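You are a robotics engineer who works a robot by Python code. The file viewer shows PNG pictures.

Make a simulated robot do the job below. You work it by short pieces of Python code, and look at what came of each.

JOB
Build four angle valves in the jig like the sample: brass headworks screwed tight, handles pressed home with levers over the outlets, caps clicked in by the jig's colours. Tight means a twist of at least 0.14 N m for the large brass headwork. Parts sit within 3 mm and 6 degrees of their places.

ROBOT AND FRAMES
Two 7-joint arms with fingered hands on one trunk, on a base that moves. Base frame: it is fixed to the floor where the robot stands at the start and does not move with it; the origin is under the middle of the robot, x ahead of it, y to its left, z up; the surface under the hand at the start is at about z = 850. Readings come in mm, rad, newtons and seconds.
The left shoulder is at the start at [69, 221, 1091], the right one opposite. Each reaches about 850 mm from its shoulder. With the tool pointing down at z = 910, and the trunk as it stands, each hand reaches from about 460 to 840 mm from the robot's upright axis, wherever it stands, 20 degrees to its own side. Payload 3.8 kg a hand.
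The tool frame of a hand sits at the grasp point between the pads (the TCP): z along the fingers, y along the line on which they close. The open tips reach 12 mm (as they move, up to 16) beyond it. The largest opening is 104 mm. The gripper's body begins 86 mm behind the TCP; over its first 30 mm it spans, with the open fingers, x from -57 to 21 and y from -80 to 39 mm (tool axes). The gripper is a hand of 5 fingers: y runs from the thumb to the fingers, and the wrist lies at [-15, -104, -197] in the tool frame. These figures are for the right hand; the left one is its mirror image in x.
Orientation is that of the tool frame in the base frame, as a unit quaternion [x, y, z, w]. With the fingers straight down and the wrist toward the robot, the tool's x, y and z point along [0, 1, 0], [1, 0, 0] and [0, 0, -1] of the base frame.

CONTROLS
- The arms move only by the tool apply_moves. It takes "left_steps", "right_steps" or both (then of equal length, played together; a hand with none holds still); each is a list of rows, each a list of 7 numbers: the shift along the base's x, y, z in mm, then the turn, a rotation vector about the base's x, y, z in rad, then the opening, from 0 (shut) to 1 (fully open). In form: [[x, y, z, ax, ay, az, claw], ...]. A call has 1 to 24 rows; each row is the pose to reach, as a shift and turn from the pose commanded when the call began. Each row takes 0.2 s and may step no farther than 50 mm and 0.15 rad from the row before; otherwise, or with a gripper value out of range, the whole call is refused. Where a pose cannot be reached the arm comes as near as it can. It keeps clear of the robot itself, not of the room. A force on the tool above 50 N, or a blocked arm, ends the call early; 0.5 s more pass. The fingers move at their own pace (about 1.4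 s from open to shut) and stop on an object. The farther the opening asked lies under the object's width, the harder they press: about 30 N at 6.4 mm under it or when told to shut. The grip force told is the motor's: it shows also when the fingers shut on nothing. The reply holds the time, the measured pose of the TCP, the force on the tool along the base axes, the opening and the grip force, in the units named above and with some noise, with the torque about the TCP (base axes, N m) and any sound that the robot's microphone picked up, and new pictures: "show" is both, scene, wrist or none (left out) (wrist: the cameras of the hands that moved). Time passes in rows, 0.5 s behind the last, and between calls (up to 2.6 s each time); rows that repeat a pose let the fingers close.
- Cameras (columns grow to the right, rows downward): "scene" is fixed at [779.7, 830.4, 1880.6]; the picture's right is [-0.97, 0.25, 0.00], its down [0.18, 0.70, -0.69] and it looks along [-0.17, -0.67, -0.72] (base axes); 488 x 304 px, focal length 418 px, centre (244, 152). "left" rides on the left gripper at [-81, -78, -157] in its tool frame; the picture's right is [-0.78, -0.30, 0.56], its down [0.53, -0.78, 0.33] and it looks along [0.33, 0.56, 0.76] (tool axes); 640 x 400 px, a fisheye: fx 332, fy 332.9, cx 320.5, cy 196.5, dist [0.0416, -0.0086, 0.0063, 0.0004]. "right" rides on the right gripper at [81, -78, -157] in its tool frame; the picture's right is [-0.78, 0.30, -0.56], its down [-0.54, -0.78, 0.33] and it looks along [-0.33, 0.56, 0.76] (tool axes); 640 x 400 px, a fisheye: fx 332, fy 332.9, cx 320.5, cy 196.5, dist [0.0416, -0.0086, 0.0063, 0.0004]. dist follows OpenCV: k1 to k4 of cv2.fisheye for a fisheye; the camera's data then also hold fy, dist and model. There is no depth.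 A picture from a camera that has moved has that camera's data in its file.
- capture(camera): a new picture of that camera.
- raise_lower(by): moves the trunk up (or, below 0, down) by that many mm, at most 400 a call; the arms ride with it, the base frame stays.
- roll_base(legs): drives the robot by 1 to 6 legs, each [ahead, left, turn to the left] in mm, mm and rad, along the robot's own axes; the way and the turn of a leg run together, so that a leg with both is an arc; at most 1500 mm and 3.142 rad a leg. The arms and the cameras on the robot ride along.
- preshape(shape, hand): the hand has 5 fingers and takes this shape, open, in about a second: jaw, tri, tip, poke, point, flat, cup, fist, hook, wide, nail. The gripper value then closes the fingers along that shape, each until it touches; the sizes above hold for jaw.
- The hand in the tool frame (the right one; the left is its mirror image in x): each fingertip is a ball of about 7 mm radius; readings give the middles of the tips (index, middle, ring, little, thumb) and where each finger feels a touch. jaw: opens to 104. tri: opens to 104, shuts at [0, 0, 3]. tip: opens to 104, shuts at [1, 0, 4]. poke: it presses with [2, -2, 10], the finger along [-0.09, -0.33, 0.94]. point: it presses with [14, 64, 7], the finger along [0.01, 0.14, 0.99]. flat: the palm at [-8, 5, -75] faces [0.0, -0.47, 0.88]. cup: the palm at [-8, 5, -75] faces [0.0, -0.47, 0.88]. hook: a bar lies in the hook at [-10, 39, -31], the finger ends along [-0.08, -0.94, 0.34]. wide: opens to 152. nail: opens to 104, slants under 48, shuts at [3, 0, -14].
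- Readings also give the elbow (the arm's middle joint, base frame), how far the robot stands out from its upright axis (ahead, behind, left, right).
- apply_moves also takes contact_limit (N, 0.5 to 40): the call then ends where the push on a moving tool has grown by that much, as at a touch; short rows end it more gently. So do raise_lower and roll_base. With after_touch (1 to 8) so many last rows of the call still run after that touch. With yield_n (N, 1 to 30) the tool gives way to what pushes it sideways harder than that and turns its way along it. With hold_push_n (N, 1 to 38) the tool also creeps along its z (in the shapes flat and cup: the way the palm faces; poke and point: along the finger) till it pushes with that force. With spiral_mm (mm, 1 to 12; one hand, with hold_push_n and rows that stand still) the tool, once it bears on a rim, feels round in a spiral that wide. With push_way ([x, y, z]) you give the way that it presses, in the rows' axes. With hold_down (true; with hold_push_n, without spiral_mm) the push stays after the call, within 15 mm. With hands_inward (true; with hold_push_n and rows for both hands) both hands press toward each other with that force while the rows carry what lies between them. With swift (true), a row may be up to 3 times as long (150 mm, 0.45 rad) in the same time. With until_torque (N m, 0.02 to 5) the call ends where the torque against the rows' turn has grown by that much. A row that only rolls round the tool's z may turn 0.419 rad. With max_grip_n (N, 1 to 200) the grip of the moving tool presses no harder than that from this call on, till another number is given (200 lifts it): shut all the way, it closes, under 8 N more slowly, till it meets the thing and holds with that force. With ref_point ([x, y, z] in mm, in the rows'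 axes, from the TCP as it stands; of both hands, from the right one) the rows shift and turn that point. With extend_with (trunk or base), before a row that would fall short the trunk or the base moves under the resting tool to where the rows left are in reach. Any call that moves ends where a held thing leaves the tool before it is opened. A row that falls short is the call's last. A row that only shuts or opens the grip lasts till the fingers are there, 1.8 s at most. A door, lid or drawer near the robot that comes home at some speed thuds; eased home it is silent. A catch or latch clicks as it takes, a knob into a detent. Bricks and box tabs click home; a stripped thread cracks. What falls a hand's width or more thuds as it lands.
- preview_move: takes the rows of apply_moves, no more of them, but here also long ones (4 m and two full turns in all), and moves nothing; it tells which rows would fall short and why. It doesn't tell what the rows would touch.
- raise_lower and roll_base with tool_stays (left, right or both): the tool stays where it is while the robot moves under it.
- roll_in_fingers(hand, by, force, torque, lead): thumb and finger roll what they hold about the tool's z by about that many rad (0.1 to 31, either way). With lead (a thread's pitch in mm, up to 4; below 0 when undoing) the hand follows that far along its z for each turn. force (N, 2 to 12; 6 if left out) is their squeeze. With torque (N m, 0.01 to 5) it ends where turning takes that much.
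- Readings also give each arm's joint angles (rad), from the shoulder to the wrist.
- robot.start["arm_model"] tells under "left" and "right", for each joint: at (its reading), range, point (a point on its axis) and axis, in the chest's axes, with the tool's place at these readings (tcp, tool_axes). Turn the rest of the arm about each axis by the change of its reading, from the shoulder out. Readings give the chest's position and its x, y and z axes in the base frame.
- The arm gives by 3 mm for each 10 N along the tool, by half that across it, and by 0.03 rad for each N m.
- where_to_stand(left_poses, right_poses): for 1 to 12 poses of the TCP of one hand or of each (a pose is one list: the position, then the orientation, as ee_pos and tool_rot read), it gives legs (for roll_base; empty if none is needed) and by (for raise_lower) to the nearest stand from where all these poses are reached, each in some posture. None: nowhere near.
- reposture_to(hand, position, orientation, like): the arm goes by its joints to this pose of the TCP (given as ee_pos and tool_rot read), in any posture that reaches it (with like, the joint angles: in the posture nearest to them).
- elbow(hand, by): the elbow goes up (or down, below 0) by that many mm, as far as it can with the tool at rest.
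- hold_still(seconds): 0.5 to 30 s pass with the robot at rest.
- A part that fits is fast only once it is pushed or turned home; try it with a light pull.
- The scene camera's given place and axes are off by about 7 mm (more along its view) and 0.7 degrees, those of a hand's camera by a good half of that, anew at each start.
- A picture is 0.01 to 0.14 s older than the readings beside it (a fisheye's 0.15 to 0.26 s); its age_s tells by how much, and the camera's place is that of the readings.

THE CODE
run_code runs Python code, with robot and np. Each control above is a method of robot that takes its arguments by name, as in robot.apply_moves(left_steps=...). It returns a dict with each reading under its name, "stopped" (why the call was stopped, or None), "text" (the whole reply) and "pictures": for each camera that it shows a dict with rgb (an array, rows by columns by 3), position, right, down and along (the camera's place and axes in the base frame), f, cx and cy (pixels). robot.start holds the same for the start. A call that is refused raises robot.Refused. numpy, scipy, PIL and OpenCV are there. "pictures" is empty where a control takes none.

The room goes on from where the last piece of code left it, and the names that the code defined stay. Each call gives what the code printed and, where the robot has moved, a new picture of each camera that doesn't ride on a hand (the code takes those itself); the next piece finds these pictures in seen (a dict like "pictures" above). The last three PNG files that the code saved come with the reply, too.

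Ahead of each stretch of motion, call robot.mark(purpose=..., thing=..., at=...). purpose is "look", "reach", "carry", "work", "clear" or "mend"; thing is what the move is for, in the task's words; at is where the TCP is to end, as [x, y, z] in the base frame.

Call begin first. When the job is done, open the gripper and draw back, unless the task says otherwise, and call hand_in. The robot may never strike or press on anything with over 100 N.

Request:
begin()

```text
The code runs in /workdir/runs/start0.
time: 0.0
left_ee_pos: [422.5, 208.3, 1202.2]
left_tool_rot: [0.707, 0.707, 0.0, 0.0]
left_ft_force: [-0.4, 0.7, 0.2]
left_wrist_torque: [0.01, -0.03, -0.02]
left_grip_width: 103.8
left_grasp_force: 0.0
left_shape: jaw
left_fingertips: [[-6.3, 57.6, 3.6], [11.0, 58.8, 4.1], [28.0, 59.0, 0.7], [43.3, 56.6, -18.4], [0.1, -58.9, 1.8]]
left_joint angles: [2.103, 0.949, -0.906, 1.958, 1.543, -2.011, 0.941]
left_elbow: [241.3, 445.5, 1168.1]
right_ee_pos: [564.1, -191.0, 1197.4]
right_tool_rot: [0.708, 0.707, 0.0, 0.0]
right_ft_force: [-0.7, -0.3, 0.6]
right_wrist_torque: [-0.01, 0.01, 0.01]
right_grip_width: 103.5
right_grasp_force: 0.1
right_shape: jaw
right_fingertips: [[6.2, 57.4, 3.3], [-11.4, 59.7, 3.8], [-28.1, 58.8, 0.5], [-43.4, 57.0, -18.5], [-0.1, -60.0, 1.9]]
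right_joint angles: [1.981, 0.646, -0.904, 1.496, -1.97, 1.906, -2.478]
right_elbow: [305.8, -379.1, 1159.1]
trunk travel left (down, up): [-175.0, 281.0]
robot x, y, heading: [0.8, 0.6, -0.002]
stands out: [641.0, 325.0, 523.0, 458.0]
chest position: [30.5, 0.5, 1099.3]
chest axes: [[0.9785, 0.0, -0.2062], [0.0, 1.0, 0.0], [0.2062, 0.0, 0.9785]]
at 0 s; pictures: scene
```

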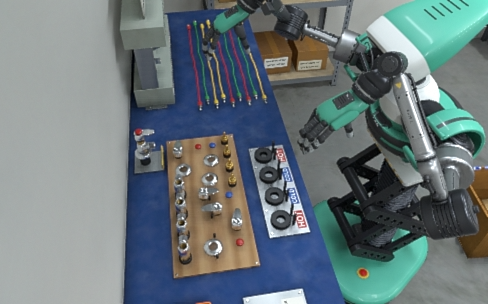

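```python
from PIL import Image
import numpy as np
print(robot.start.keys())
print(robot.start['text'] if 'text' in robot.start else '')
print(robot.start['arm_model'])
P={}
for c in ['scene','left','right']:
    r=robot.capture(camera=c)
    p=r['pictures'][c]
    P[c]=p
    print(c,{k:v for k,v in p.items() if k!='rgb'})
    im=Image.fromarray(p['rgb'])
    s=3 if c=='scene' else 2
    im.resize((im.width*s,im.height*s),Image.LANCZOS).save(c+'.png')
```

```text
dict_keys(['stopped', 'text', 'time', 'left_ee_pos', 'left_tool_rot', 'left_ft_force', 'left_wrist_torque', 'left_grip_width', 'left_grasp_force', 'left_shape', 'left_fingertips', 'left_joint angles', 'left_elbow', 'right_ee_pos', 'right_tool_rot', 'right_ft_force', 'right_wrist_torque', 'right_grip_width', 'right_grasp_force', 'right_shape', 'right_fingertips', 'right_joint angles', 'right_elbow', 'trunk travel left (down, up)', 'robot x, y, heading', 'stands out', 'chest position', 'chest axes', 'pictures', 'arm_model'])
time: 0.0
left_ee_pos: [422.5, 208.3, 1202.2]
left_tool_rot: [0.707, 0.707, 0.0, 0.0]
left_ft_force: [-0.4, 0.7, 0.2]
left_wrist_torque: [0.01, -0.03, -0.02]
left_grip_width: 103.8
left_grasp_force: 0.0
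left_shape: jaw
left_fingertips: [[-6.3, 57.6, 3.6], [11.0, 58.8, 4.1], [28.0, 59.0, 0.7], [43.3, 56.6, -18.4], [0.1, -58.9, 1.8]]
left_joint angles: [2.103, 0.949, -0.906, 1.958, 1.543, -2.011, 0.941]
left_elbow: [241.3, 445.5, 1168.1]
right_ee_pos: [564.1, -191.0, 1197.4]
right_tool_rot: [0.708, 0.707, 0.0, 0.0]
right_ft_force: [-0.7, -0.3, 0.6]
right_wrist_torque: [-0.01, 0.01, 0.01]
right_grip_width: 103.5
right_grasp_force: 0.1
right_shape: jaw
right_fingertips: [[6.2, 57.4, 3.3], [-11.4, 59.7, 3.8], [-28.1, 58.8, 0.5], [-43.4, 57.0, -18.5], [-0.1, -60.0, 1.9]]
right_joint angles: [1.981, 0.646, -0.904, 1.496, -1.97, 1.906, -2.478]
right_elbow: [305.8, -379.1, 1159.1]
trunk travel left (down, up): [-175.0, 281.0]
robot x, y, heading: [0.8, 0.6, -0.002]
stands out: [641.0, 325.0, 523.0, 458.0]
chest position: [30.5, 0.5, 1099.3]
chest axes: [[0.9785, 0.0, -0.2062], [0.0, 1.0, 0.0], [0.2062, 0.0, 0.9785]]
{'left': {'at': [2.10277, 0.94894, -0.90513, 1.95826, 1.54305, -2.0101, 0.94073], 'range': [[-1.15192, 2.96706], [-0.40143, 2.56563], [-2.56563, 2.56563], [0.03491, 2.51327], [-2.86234, 2.86234], [-2.00713, 2.00713], [-3.00197, 3.00197]], 'point': [[39.6, 152.1, 0.2], [39.6, 221.1, 0.2], [83.6, 292.3, 26.1], [193.2, 444.9, 111.9], [212.8, 385.3, 201.1], [219.5, 222.2, 353.0], [261.0, 222.2, 316.9]], 'axis': [[0.0, -1.0, 0.0], [-0.5075, 0.0, 0.8617], [-0.5019, -0.8128, -0.2956], [0.8317, -0.3598, -0.4229], [-0.0302, 0.7313, -0.6814], [-0.5311, -0.5892, -0.6089], [-0.7535, -0.0001, 0.6574]], 'slides': [False, False, False, False, False, False, False], 'tcp': [362.4, 207.2, 181.6], 'tool_axes': [[-0.0001, 1.0, 0.0], [0.9785, 0.0001, 0.2062], [0.2062, 0.0, -0.9785]]}, 'right': {'at': [1.9806, 0.64525, -0.90478, 1.49575, -1.97065, 1.9059, -2.47837], 'range': [[-1.15192, 2.96706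], [-0.40143, 2.56563], [-2.56563, 2.56563], [0.03491, 2.51327], [-2.86234, 2.86234], [-2.00713, 2.00713], [-3.00197, 3.00197]], 'point': [[39.6, -152.1, 0.2], [39.6, -221.1, 0.2], [103.8, -273.8, 28.1], [259.1, -378.1, 115.6], [305.7, -336.3, 204.8], [359.6, -206.6, 378.1], [401.0, -206.6, 341.9]], 'axis': [[0.0, -1.0, 0.0], [0.3988, 0.0, -0.917], [0.7327, -0.6014, 0.3186], [-0.6543, -0.4936, 0.5729], [0.2417, 0.5814, 0.7769], [-0.4054, 0.7879, -0.4636], [0.7531, 0.0004, -0.6579]], 'slides': [False, False, False, False, False, False, False], 'tcp': [502.3, -191.5, 206.5], 'tool_axes': [[-0.0004, 1.0, 0.0001], [0.9786, 0.0004, 0.2055], [0.2055, 0.0002, -0.9786]]}}
scene {'position': array([ 779.7,  830.4, 1880.6]), 'right': array([-0.9693,  0.246 ,  0.    ]), 'down': array([ 0.1782,  0.7021, -0.6894]), 'along': array([-0.1696, -0.6682, -0.7244]), 'f': 417.6, 'cx': 244.0, 'cy': 152.0, 'age_s': 0.075}
left {'position': array([ 345.5,  124.8, 1358.7]), 'right': array([-0.2969, -0.7758, -0.5567]), 'down': array([-0.776 ,  0.5357, -0.333 ]), 'along': array([ 0.5566,  0.3331, -0.761 ]), 'f': 332.0, 'cx': 320.5, 'cy': 196.5, 'fy': 332.9, 'dist': array([ 0.0416, -0.0086,  0.0063,  0.0004]), 'model': 'fisheye', 'age_s': 0.185}
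right {'position': array([ 486.4, -110.8, 1355.3]), 'right': array([ 0.2977, -0.7752,  0.5572]), 'down': array([-0.7765, -0.5361, -0.331 ]), 'along': array([ 0.5553, -0.3342, -0.7616]), 'f': 332.0, 'cx': 320.5, 'cy': 196.5, 'fy': 332.9, 'dist': array([ 0.0416, -0.0086,  0.0063,  0.0004]), 'model': 'fisheye', 'age_s': 0.214}
at 0 s; pictures: scene.png, left.png, right.png
```

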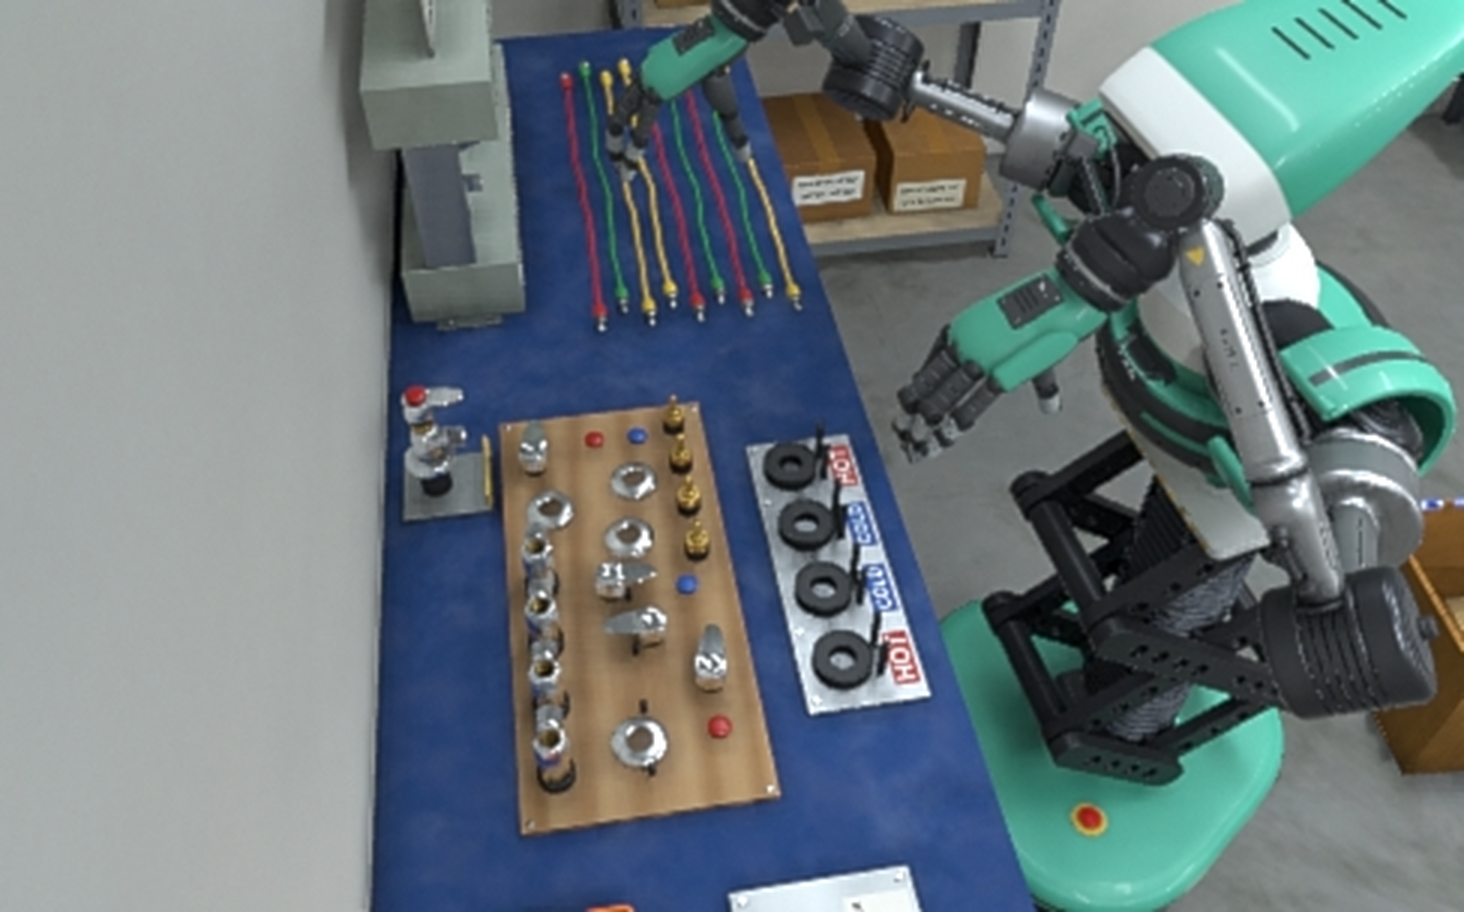

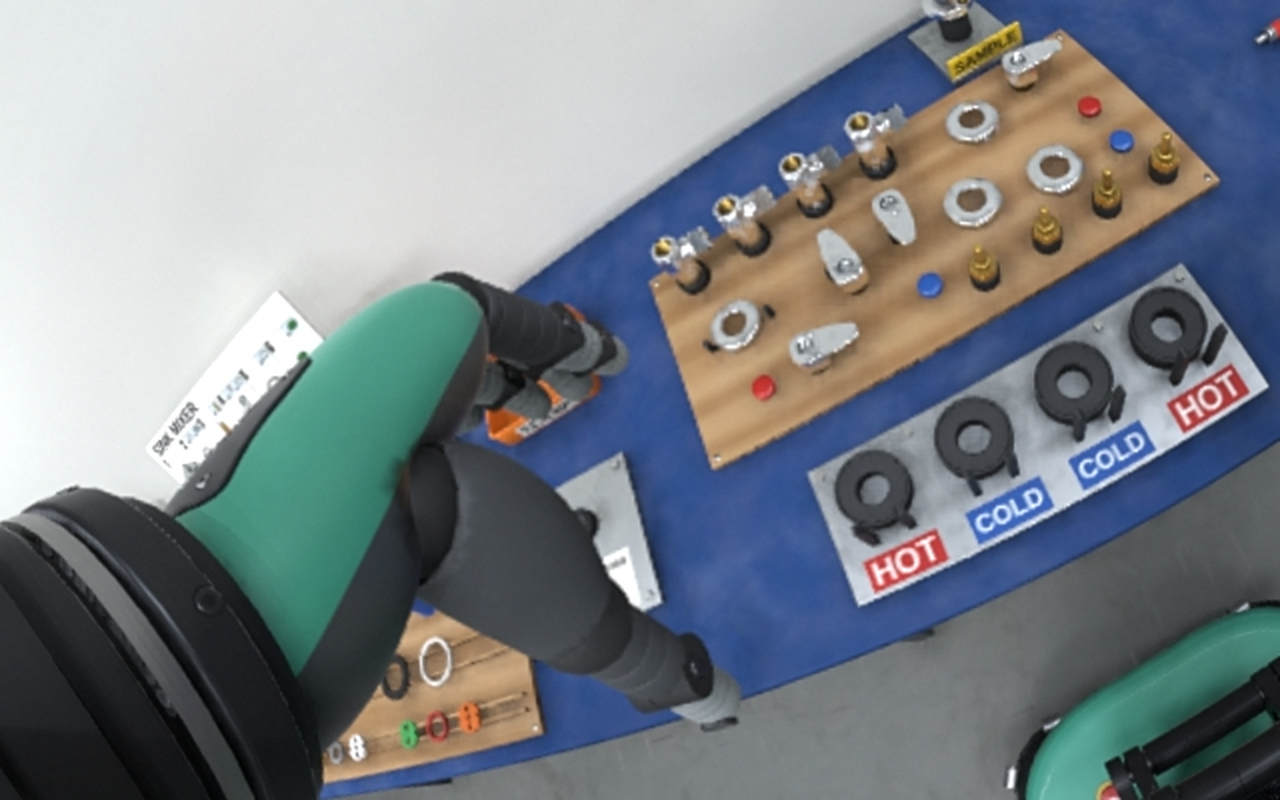

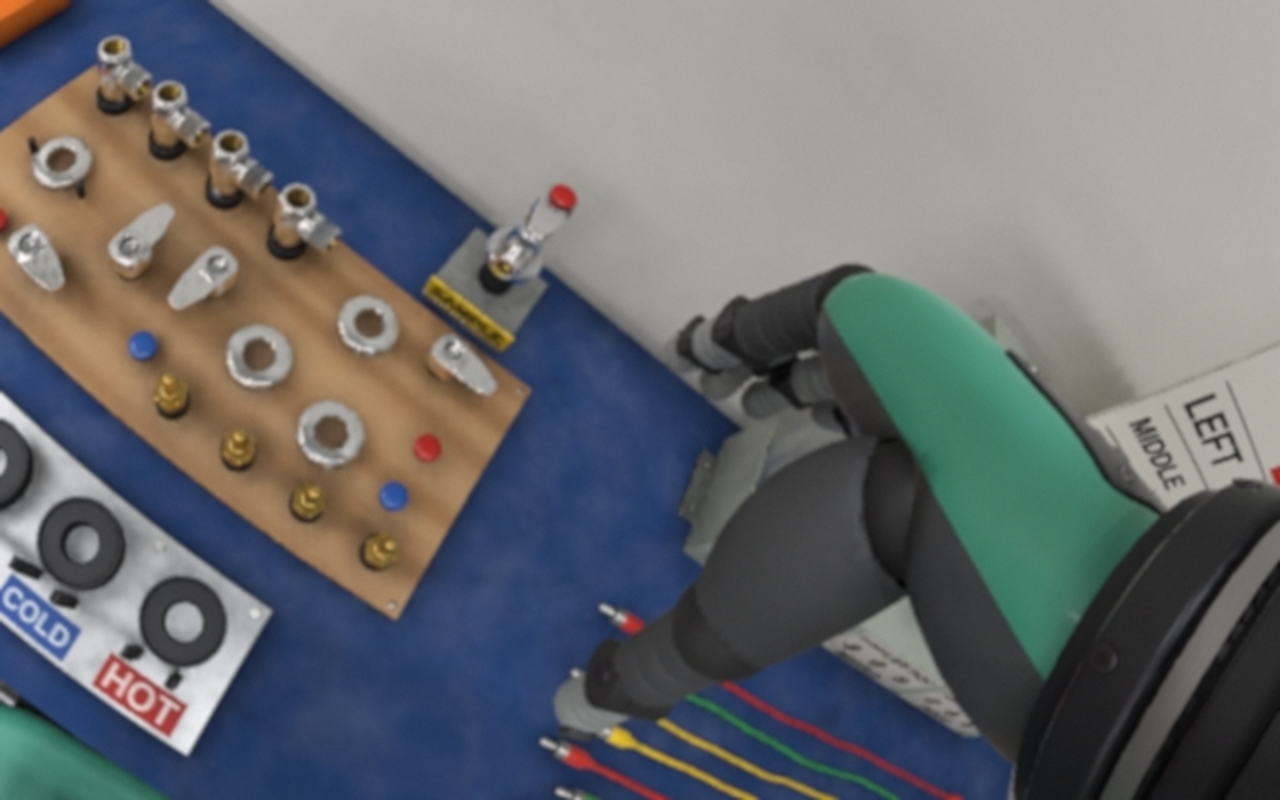

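```python
import cv2
def avg(c,n=12):
    acc=None
    for i in range(n):
        p=robot.capture(camera=c)['pictures'][c]
        acc=p['rgb'].astype(float) if acc is None else acc+p['rgb']
    q=dict(p); q['rgb']=(acc/n).clip(0,255).astype(np.uint8); q['f32']=acc/n
    return q
def crop(p,x0,y0,x1,y1,s,name=None,grid=0):
    im=Image.fromarray(p['rgb'][y0:y1,x0:x1]).resize(((x1-x0)*s,(y1-y0)*s),Image.BICUBIC)
    if grid:
        from PIL import ImageDraw
        d=ImageDraw.Draw(im)
        for x in range((x0//grid+1)*grid,x1,grid):
            X=(x-x0+0.5)*s; d.line([(X,0),(X,8)],fill=(255,255,0)); d.text((X+2,8),str(x),fill=(255,255,0))
        for y in range((y0//grid+1)*grid,y1,grid):
            Y=(y-y0+0.5)*s; d.line([(0,Y),(8,Y)],fill=(255,255,0)); d.text((10,Y-4),str(y),fill=(255,255,0))
    if name: im.save(name)
    return im
S0=avg('scene'); L0=avg('left'); R0=avg('right')
print(robot.capture(camera='scene')['time'])
crop(S0,120,115,240,215,10,'a.png',10)
crop(R0,195,80,305,190,10,'b.png',10)
crop(L0,310,0,640,310,4,'c.png',20)
```

```text
Traceback (most recent call last):
  File "code2", line 22, in <module>
    print(robot.capture(camera='scene')['time'])
          ~~~~~~~~~~~~~~~~~~~~~~~~~~~~~^^^^^^^^
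KeyError: 'time'
at 0 s; pictures: none, as the robot has not moved
```

```python
crop(S0,120,115,240,215,10,'a.png',10)
crop(R0,195,80,305,190,10,'b.png',10)
crop(L0,310,0,640,310,4,'c.png',20)
```

```text
at 0 s; pictures: a.png, b.png, c.png
```

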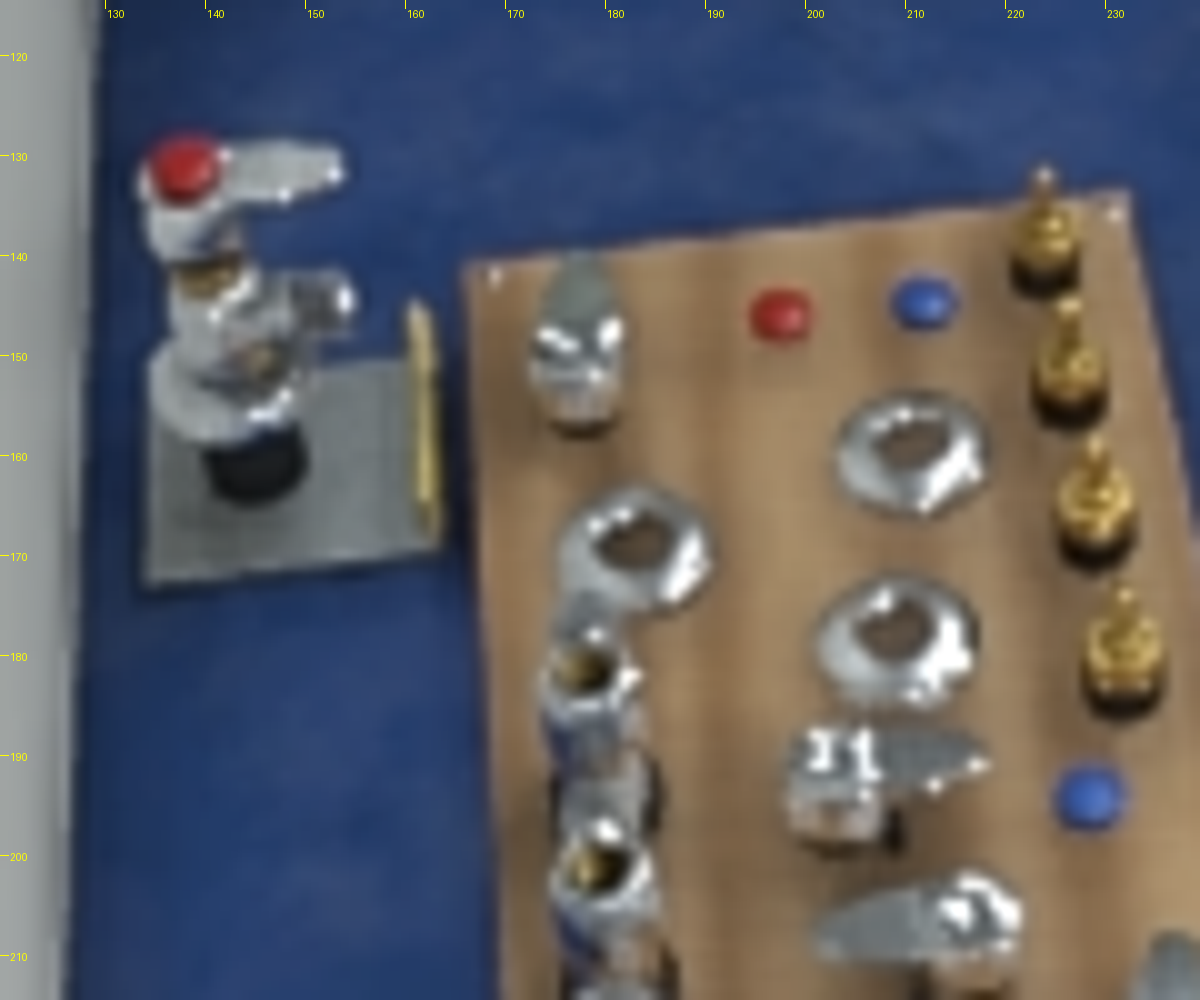

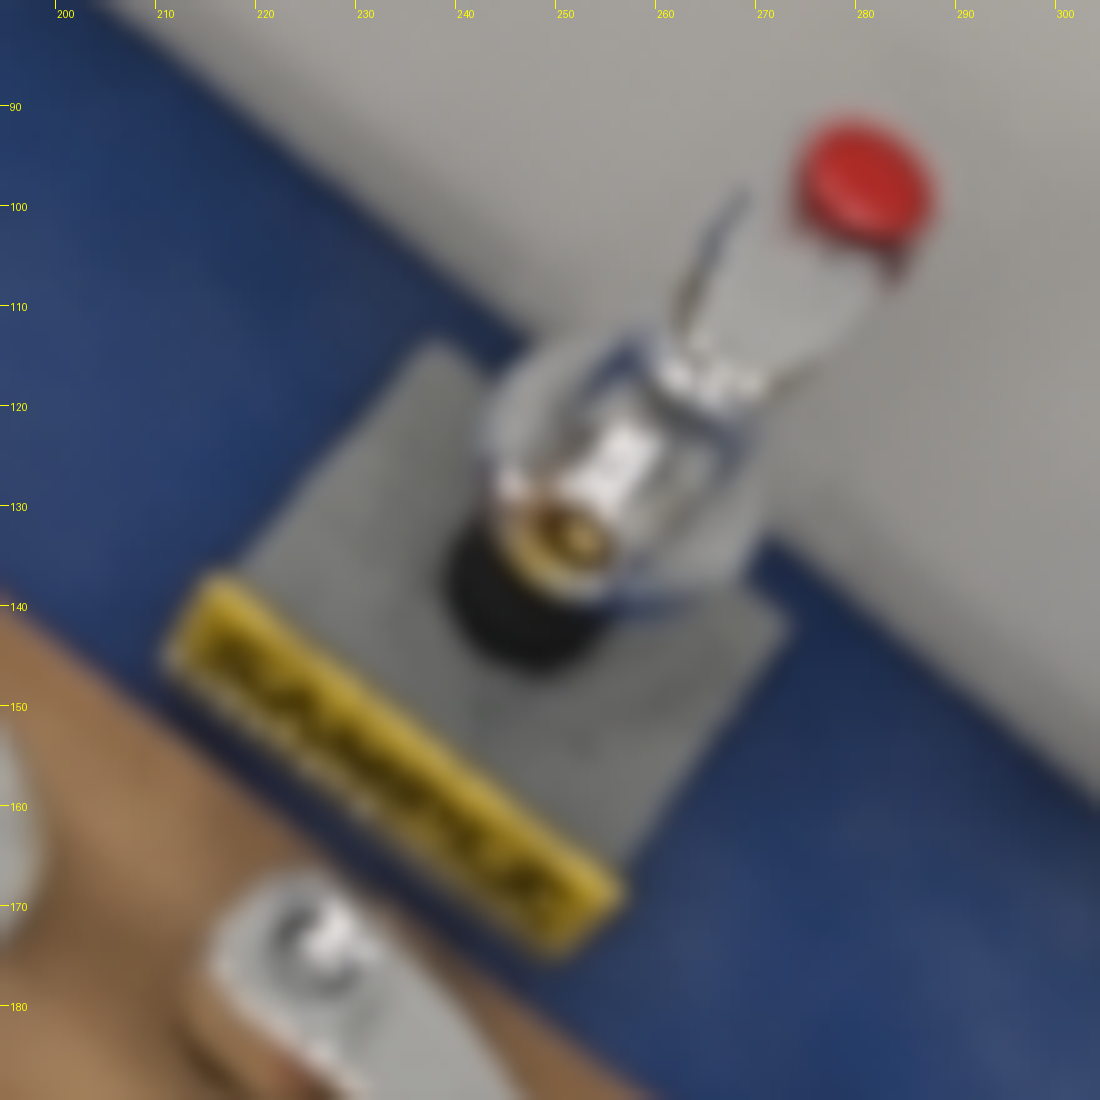

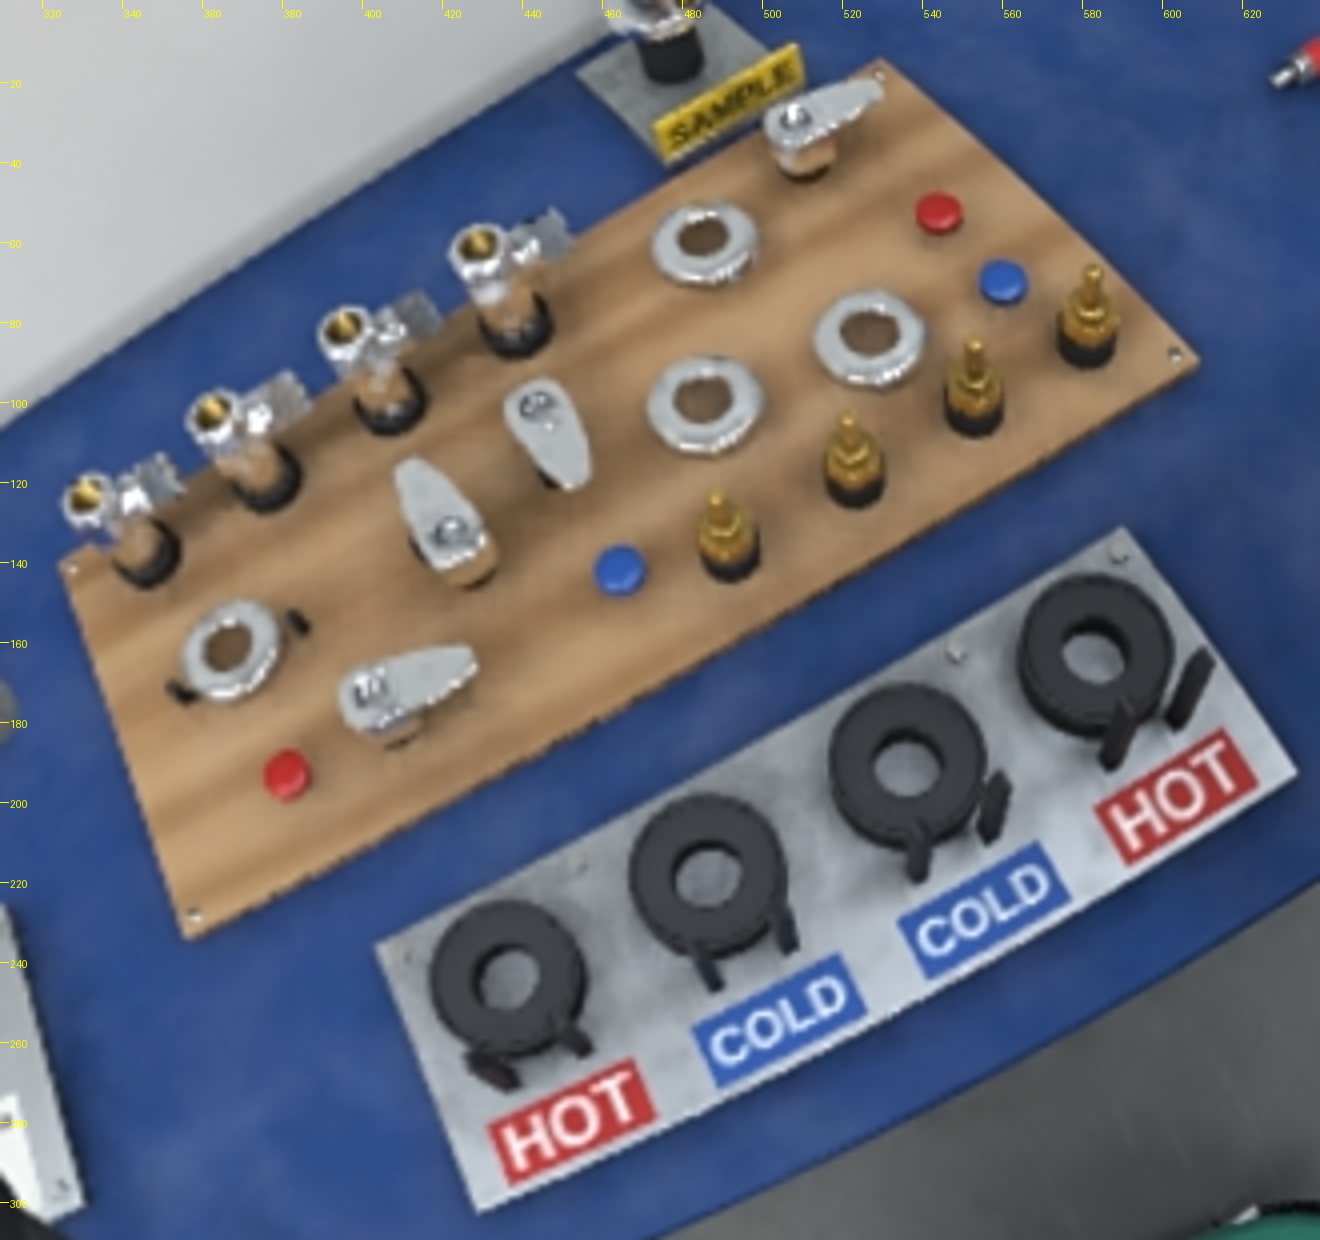

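```python
crop(S0,160,125,320,285,8,'a.png',10)
crop(R0,0,0,280,390,4,'b.png',20)
crop(L0,390,120,640,310,6,'c.png',10)
```

```text
at 0 s; pictures: a.png, b.png, c.png
```

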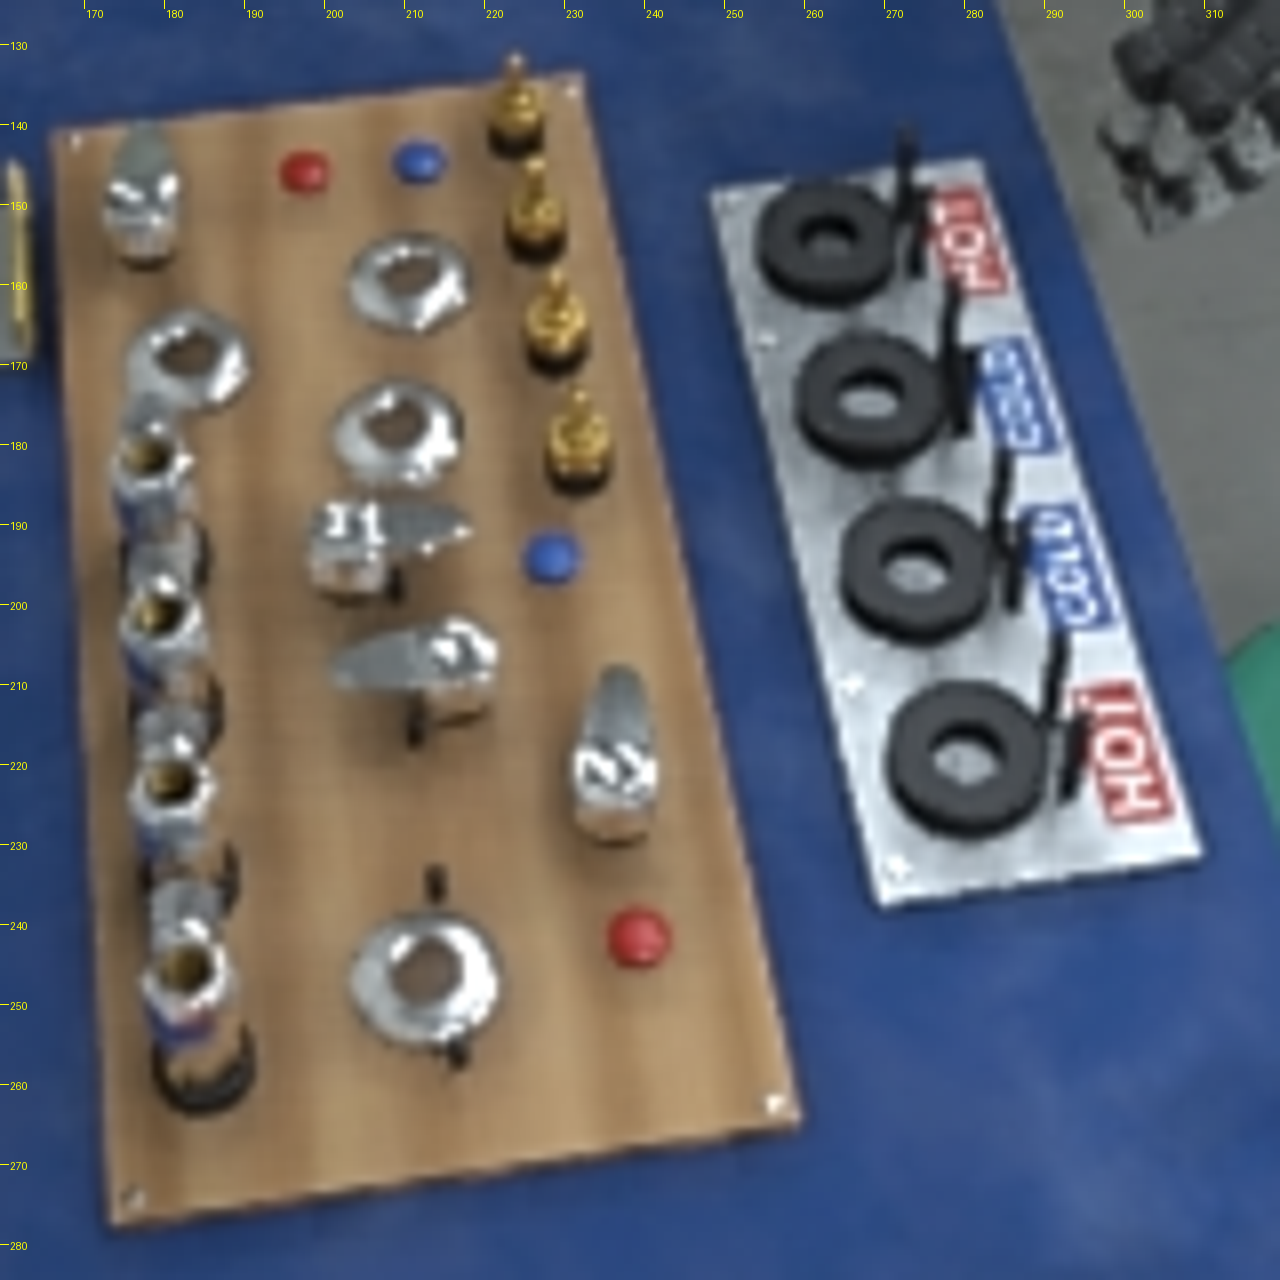

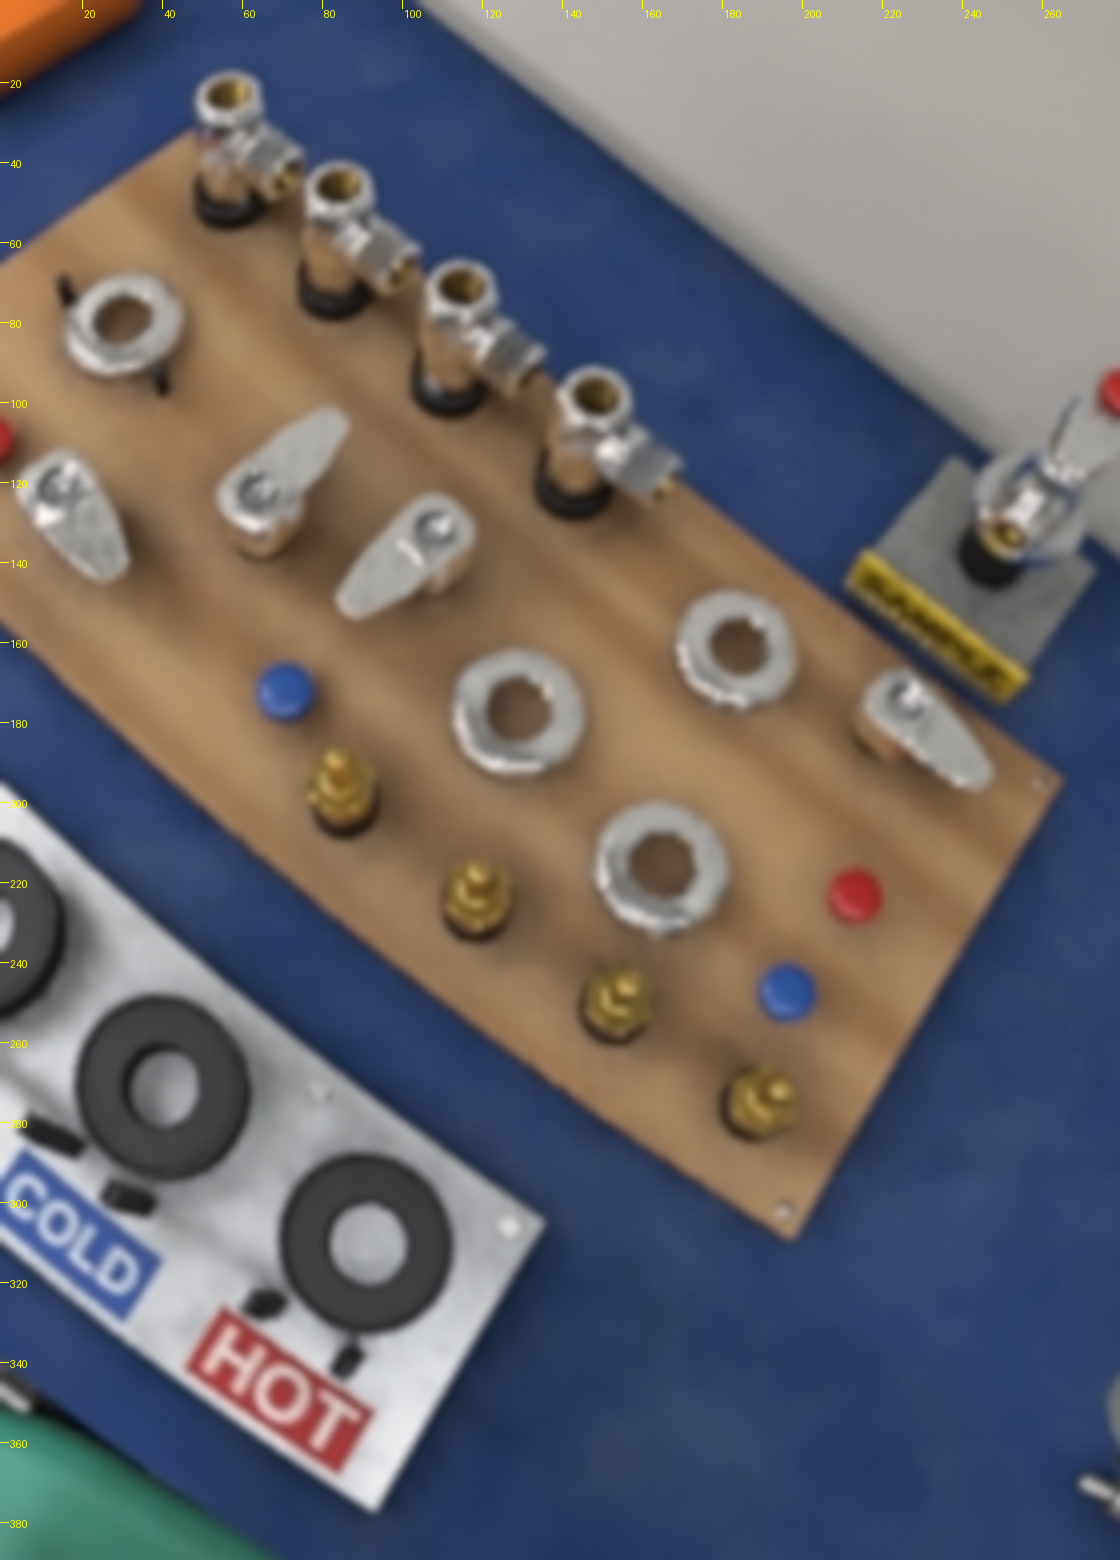

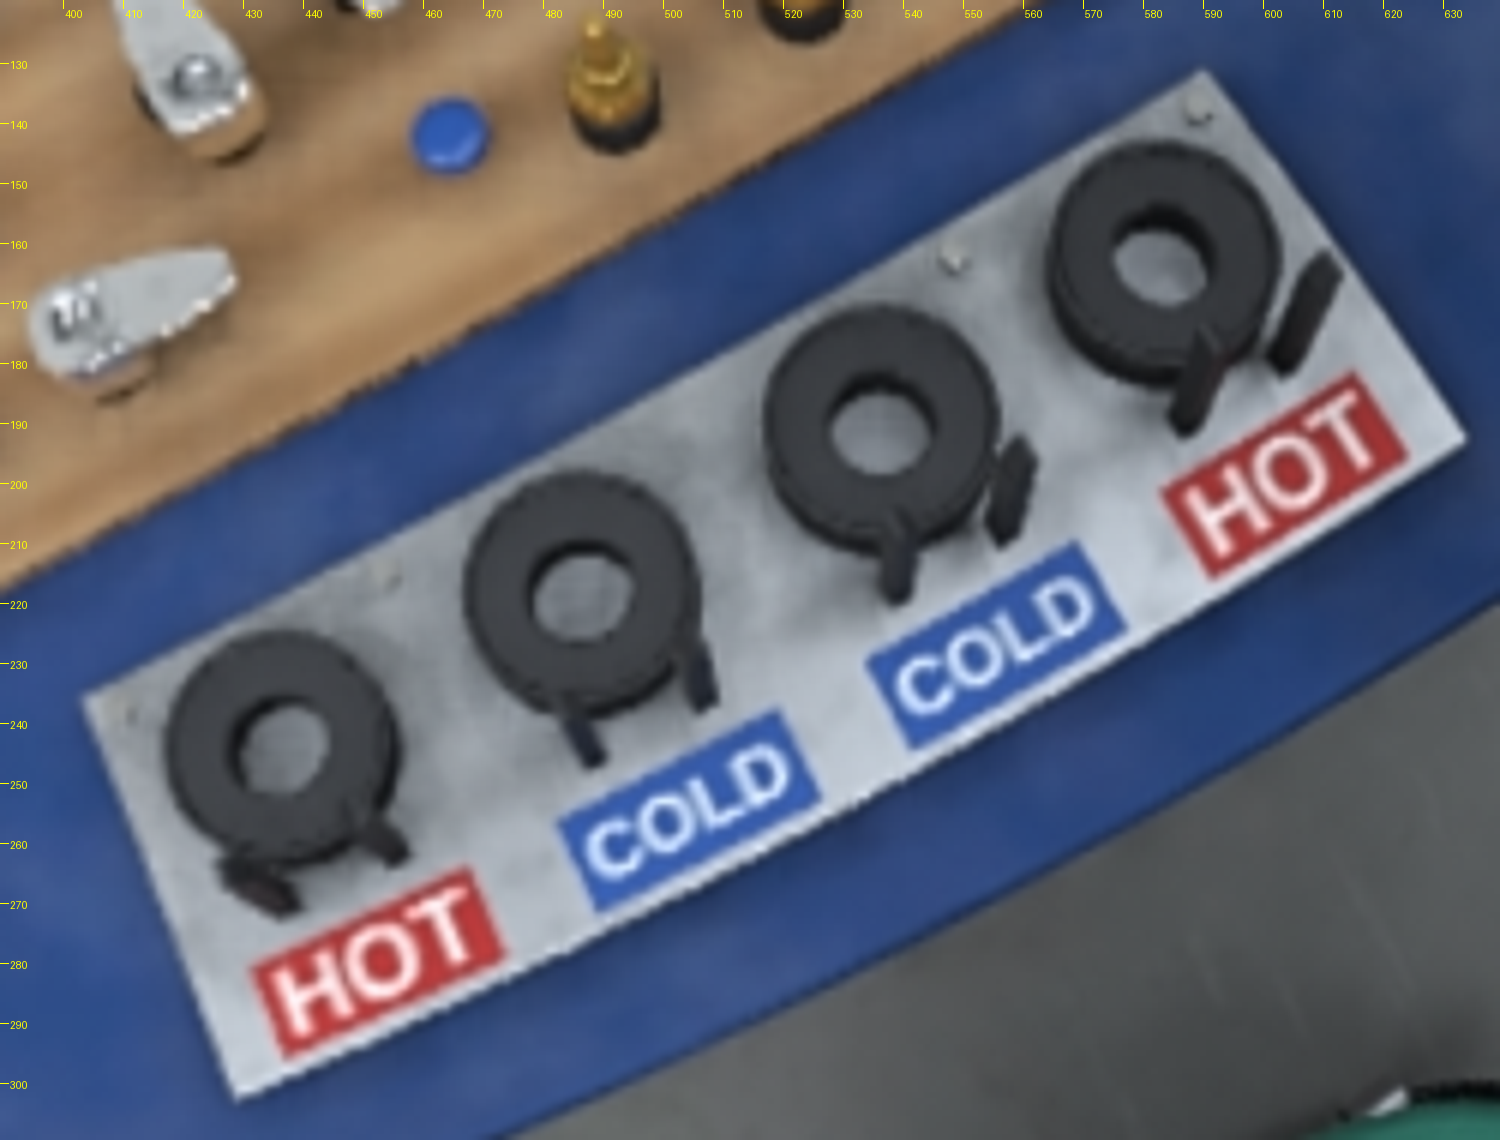

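```python
from scipy.spatial.transform import Rotation as Rot
from scipy.optimize import least_squares
np.set_printoptions(precision=2,suppress=True,linewidth=150)
def camR(p): 
    M=np.array([p['right'],p['down'],p['along']]).T
    u,_,vt=np.linalg.svd(M); return u@vt
CORR={'scene':np.zeros(6),'left':np.zeros(6),'right':np.zeros(6)}
def campose(p,corr=None):
    c=CORR[p['cam']] if corr is None else corr
    R=camR(p); return np.array(p['position'])+R@c[:3], R@Rot.from_rotvec(c[3:]).as_matrix()
def proj(p,X,corr=None):
    t,R=campose(p,corr); X=np.asarray(X,float); q=(X-t)@R
    if 'dist' in p:
        r=np.hypot(q[...,0],q[...,1]); th=np.arctan2(r,q[...,2]); k=p['dist']
        td=th*(1+k[0]*th**2+k[1]*th**4+k[2]*th**6+k[3]*th**8)
        return np.stack([p['f']*td*q[...,0]/r+p['cx'],p['fy']*td*q[...,1]/r+p['cy']],-1)
    return np.stack([p['f']*q[...,0]/q[...,2]+p['cx'],p['f']*q[...,1]/q[...,2]+p['cy']],-1)
def ray(p,uv,corr=None):
    t,R=campose(p,corr); u,v=uv
    if 'dist' in p:
        x=(u-p['cx'])/p['f']; y=(v-p['cy'])/p['fy']; td=np.hypot(x,y); th=td; k=p['dist']
        for i in range(20): th=td/(1+k[0]*th**2+k[1]*th**4+k[2]*th**6+k[3]*th**8)
        d=np.array([np.sin(th)*x/td,np.sin(th)*y/td,np.cos(th)])
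    else:
        d=np.array([(u-p['cx'])/p['f'],(v-p['cy'])/p['f'],1]); d/=np.linalg.norm(d)
    return t,R@d
def onz(p,uv,z):
    t,d=ray(p,uv); return t+d*(z-t[2])/d[2]
def tri(obs):
    A=np.zeros((3,3)); b=np.zeros(3)
    for p,uv in obs:
        t,d=ray(p,uv); M=np.eye(3)-np.outer(d,d); A+=M; b+=M@t
    X=np.linalg.solve(A,b)
    X=least_squares(lambda X:np.concatenate([proj(p,X)-np.array(uv) for p,uv in obs]),X).x
    return X
S0['cam']='scene';L0['cam']='left';R0['cam']='right'
def px(x0,y0,s): return lambda X,Y:(x0+X/s-0.5,y0+Y/s-0.5)
s=px(160,125,8); l=px(310,0,4); l2=px(390,120,6); r=px(0,0,4)
OBS={
'capR1':[(S0,s(304,171)),(L0,l(939,212)),(R0,r(855,895))],
'capB1':[(S0,s(420,161)),(L0,l(1003,281)),(R0,r(788,992))],
'capB2':[(S0,s(552,557)),(L0,l(619,569)),(R0,r(285,691))],
'capR2':[(S0,s(638,937)),(L0,l(287,774))],
'bc1':[(S0,s(52,133)),(L0,l(881,60)),(R0,r(1064,781))],
'bc2':[(S0,s(582,75)),(L0,l(1200,361)),(R0,r(793,1241))],
'bs1':[(S0,s(77,141)),(L0,l(879,75)),(R0,r(1039,783))],
'bs2':[(S0,s(572,91)),(L0,l(1175,354)),(R0,r(783,1211))],
'bs3':[(S0,s(776,1105)),(L0,l(194,915))],
'bs4':[(S0,s(135,1198)),(L0,l(72,569))],
'jc1':[(S0,s(711,190)),(L0,l2(1204,68)),(R0,r(547,1222))],
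'jc2':[(S0,s(980,160)),(L0,l2(1468,437)),(R0,r(375,1513))],
'jc3':[(S0,s(1204,855)),(L0,l2(236,1102))],
'jc4':[(S0,s(879,906)),(L0,l2(82,697))],
'bore1':[(S0,s(149,458)),(L0,l(478,245)),(R0,r(595,396))],
'bore2':[(S0,s(157,615)),(L0,l(343,327)),(R0,r(461,287))],
'bore3':[(S0,s(171,782)),(L0,l(213,413)),(R0,r(339,185))],
'bore4':[(S0,s(185,970)),(L0,l(88,494)),(R0,r(229,95))],
'hw1':[(S0,s(516,63)),(L0,l(1093,272)),(R0,r(779,1089))],
'hw2':[(S0,s(535,165)),(L0,l(974,345)),(R0,r(626,986))],
'hw3':[(S0,s(556,275)),(L0,l(848,419)),(R0,r(479,874))],
'hw4':[(S0,s(579,395)),(L0,l(715,498)),(R0,r(338,760))],
'nest1':[(S0,s(828,238)),(L0,l2(1166,252)),(R0,r(366,1243))],
'nest2':[(S0,s(870,393)),(L0,l2(882,420)),(R0,r(162,1086))],
'nest3':[(S0,s(916,563)),(L0,l2(580,588))],
'nest4':[(S0,s(967,752)),(L0,l2(280,744))],
'ros1':[(S0,s(410,274)),(L0,l(869,334)),(R0,r(662,864))],
'ros2':[(S0,s(188,355)),(L0,l(703,237)),(R0,r(738,646))],
'ros3':[(S0,s(396,425)),(L0,l(703,399)),(R0,r(519,709))],
'ros4':[(S0,s(426,966)),(L0,l(228,647)),(R0,r(122,319))],
'hd1':[(S0,s(141,195)),(L0,l(795,120)),(R0,r(907,697))],
'hd2':[(S0,s(350,525)),(L0,l(538,407)),(R0,r(436,527))],
'hd3':[(S0,s(458,650)),(L0,l(450,533)),(R0,r(258,492))],
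'hd4':[(S0,s(616,770)),(L0,l(370,690)),(R0,r(60,487))],
}
def bundle(OBS,show=True):
    names=list(OBS); cams=['scene','left','right']
    X0=np.array([tri(OBS[n]) for n in names])
    sig={'scene':np.array([4,4,7,.007,.007,.007]),'left':np.array([2.3,2.3,3.5,.004,.004,.004]),'right':np.array([2.3,2.3,3.5,.004,.004,.004])}
    def f(x):
        C={c:x[6*i:6*i+6]*sig[c] for i,c in enumerate(cams)}; X=x[18:].reshape(-1,3); res=[x[:18]]
        for n,Xi in zip(names,X):
            for p,uv in OBS[n]: res.append((proj(p,Xi,C[p['cam']])-uv)/0.4)
        return np.concatenate(res)
    o=least_squares(f,np.concatenate([np.zeros(18),X0.ravel()]),loss='soft_l1',f_scale=2)
    for i,c in enumerate(cams): CORR[c]=o.x[6*i:6*i+6]*sig[c]
    X=dict(zip(names,o.x[18:].reshape(-1,3)))
    if show:
        print({c:(CORR[c][:3],CORR[c][3:]*57.3) for c in cams})
        for n in names: print(n,X[n],np.array([np.linalg.norm(proj(p,X[n])-uv) for p,uv in OBS[n]]))
    return X
X=bundle(OBS)
```

```text
{'scene': (array([-1.73,  1.11,  2.57]), array([-0.05,  0.1 , -0.49])), 'left': (array([ 0.36,  0.68, -6.56]), array([ 0.15,  0.28, -0.11])), 'right': (array([-0.55, -1.11,  2.42]), array([ 0.27, -0.11,  0.23]))}
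capR1 [ 687.06 -168.48  864.41] [0.33 0.2  0.21]
capB1 [ 638.9  -163.25  864.19] [0.09 0.1  0.07]
capB2 [630.21  57.23 864.32] [0.12 0.06 0.07]
capR2 [637.37 226.16 863.45] [0.02 0.01]
bc1 [ 789.24 -226.    854.65] [0.1  0.26 0.21]
bc2 [ 558.48 -207.78  854.75] [0.03 0.11 0.09]
bs1 [ 779.5  -215.64  857.47] [0.12 0.23 0.14]
bs2 [ 566.24 -199.11  857.66] [0.64 0.26 0.05]
bs3 [606.74 295.   855.32] [0.27 0.18]
bs4 [820.09 279.27 856.94] [0.22 0.18]
jc1 [ 521.65 -124.99  855.85] [0.19 0.15 0.1 ]
jc2 [ 403.85 -115.61  856.46] [0.17 0.25 0.29]
jc3 [431.03 236.6  854.96] [0.13 0.07]
jc4 [550.63 227.63 853.34] [0.25 0.15]
bore1 [773.47  21.36 922.44] [0.1  0.17 0.17]
bore2 [780.11  93.35 922.16] [0.23 0.39 0.4 ]
bore3 [785.55 165.16 922.39] [0.12 0.2  0.13]
bore4 [791.7  236.94 921.54] [0.25 0.34 0.15]
hw1 [ 594.68 -171.59  904.82] [0.17 0.38 0.27]
hw2 [ 599.07 -109.68  904.26] [0.31 0.1  0.09]
hw3 [604.48 -48.15 904.16] [0.27 0.18 0.06]
hw4 [609.83  14.16 903.26] [0.31 0.26 0.15]
nest1 [483.66 -74.64 871.2 ] [0.46 0.39 0.2 ]
nest2 [490.73  10.97 870.54] [0.22 0.2  0.12]
nest3 [497.64  97.32 870.11] [0.13 0.06]
nest4 [504.5  183.03 868.99] [0.01 0.  ]
ros1 [655.54 -98.03 865.03] [0.27 0.19 0.07]
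ros2 [750.53 -76.22 865.53] [0.09 0.11 0.13]
ros3 [676.06 -19.97 865.42] [0.17 0.07 0.06]
ros4 [711.15 222.32 866.31] [0.24 0.23 0.09]
hd1 [ 758.61 -144.76  890.27] [0.29 0.64 0.66]
hd2 [706.18  43.95 889.62] [0.5  0.53 0.65]
hd3 [677.52 108.44 888.18] [0.36 0.04 0.2 ]
hd4 [633.75 172.6  887.94] [0.43 0.54 0.37]
at 0 s; pictures: none, as the robot has not moved
```

```python
from PIL import ImageDraw
def ortho(p,cx,cy,z,hw,hh,s=6,grid=10):
    # picture up = +x, left = +y
    ys=cy+hw-(np.arange(int(2*hw*s))+0.5)/s; xs=cx+hh-(np.arange(int(2*hh*s))+0.5)/s
    YY,XX=np.meshgrid(ys,xs); uv=proj(p,np.stack([XX,YY,np.full_like(XX,z)],-1)).astype(np.float32)
    src=p.get('f32',p['rgb']).astype(np.float32)
    a=cv2.remap(src,uv[...,0],uv[...,1],cv2.INTER_CUBIC).clip(0,255)
    im=Image.fromarray(a.astype(np.uint8)); d=ImageDraw.Draw(im)
    if grid:
        for y in np.arange(np.ceil((cy-hw)/grid)*grid,cy+hw,grid):
            U=(cy+hw-y)*s; d.line([(U,0),(U,8)],fill=(255,255,0)); d.text((U+2,8),'%d'%y,fill=(255,255,0))
        for x in np.arange(np.ceil((cx-hh)/grid)*grid,cx+hh,grid):
            V=(cx+hh-x)*s; d.line([(0,V),(8,V)],fill=(255,255,0)); d.text((10,V-4),'%d'%x,fill=(255,255,0))
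    return im
def sheet(ims,cols,name):
    w=max(i.width for i in ims); h=max(i.height for i in ims); rows=(len(ims)+cols-1)//cols
    o=Image.new('RGB',(w*cols,h*rows))
    for k,i in enumerate(ims): o.paste(i,((k%cols)*w,(k//cols)*h))
    o.save(name)
sheet([ortho(p,485,55,870,185,65,4) for p in (L0,R0,S0)],1,'a.png')
sheet([ortho(p,690,-100,862,110,100,4) for p in (L0,R0,S0)],2,'b.png')
sheet([ortho(p,690,130,888,130,90,4) for p in (L0,R0,S0)],2,'c.png')
```

```text
at 0 s; pictures: a.png, b.png
```

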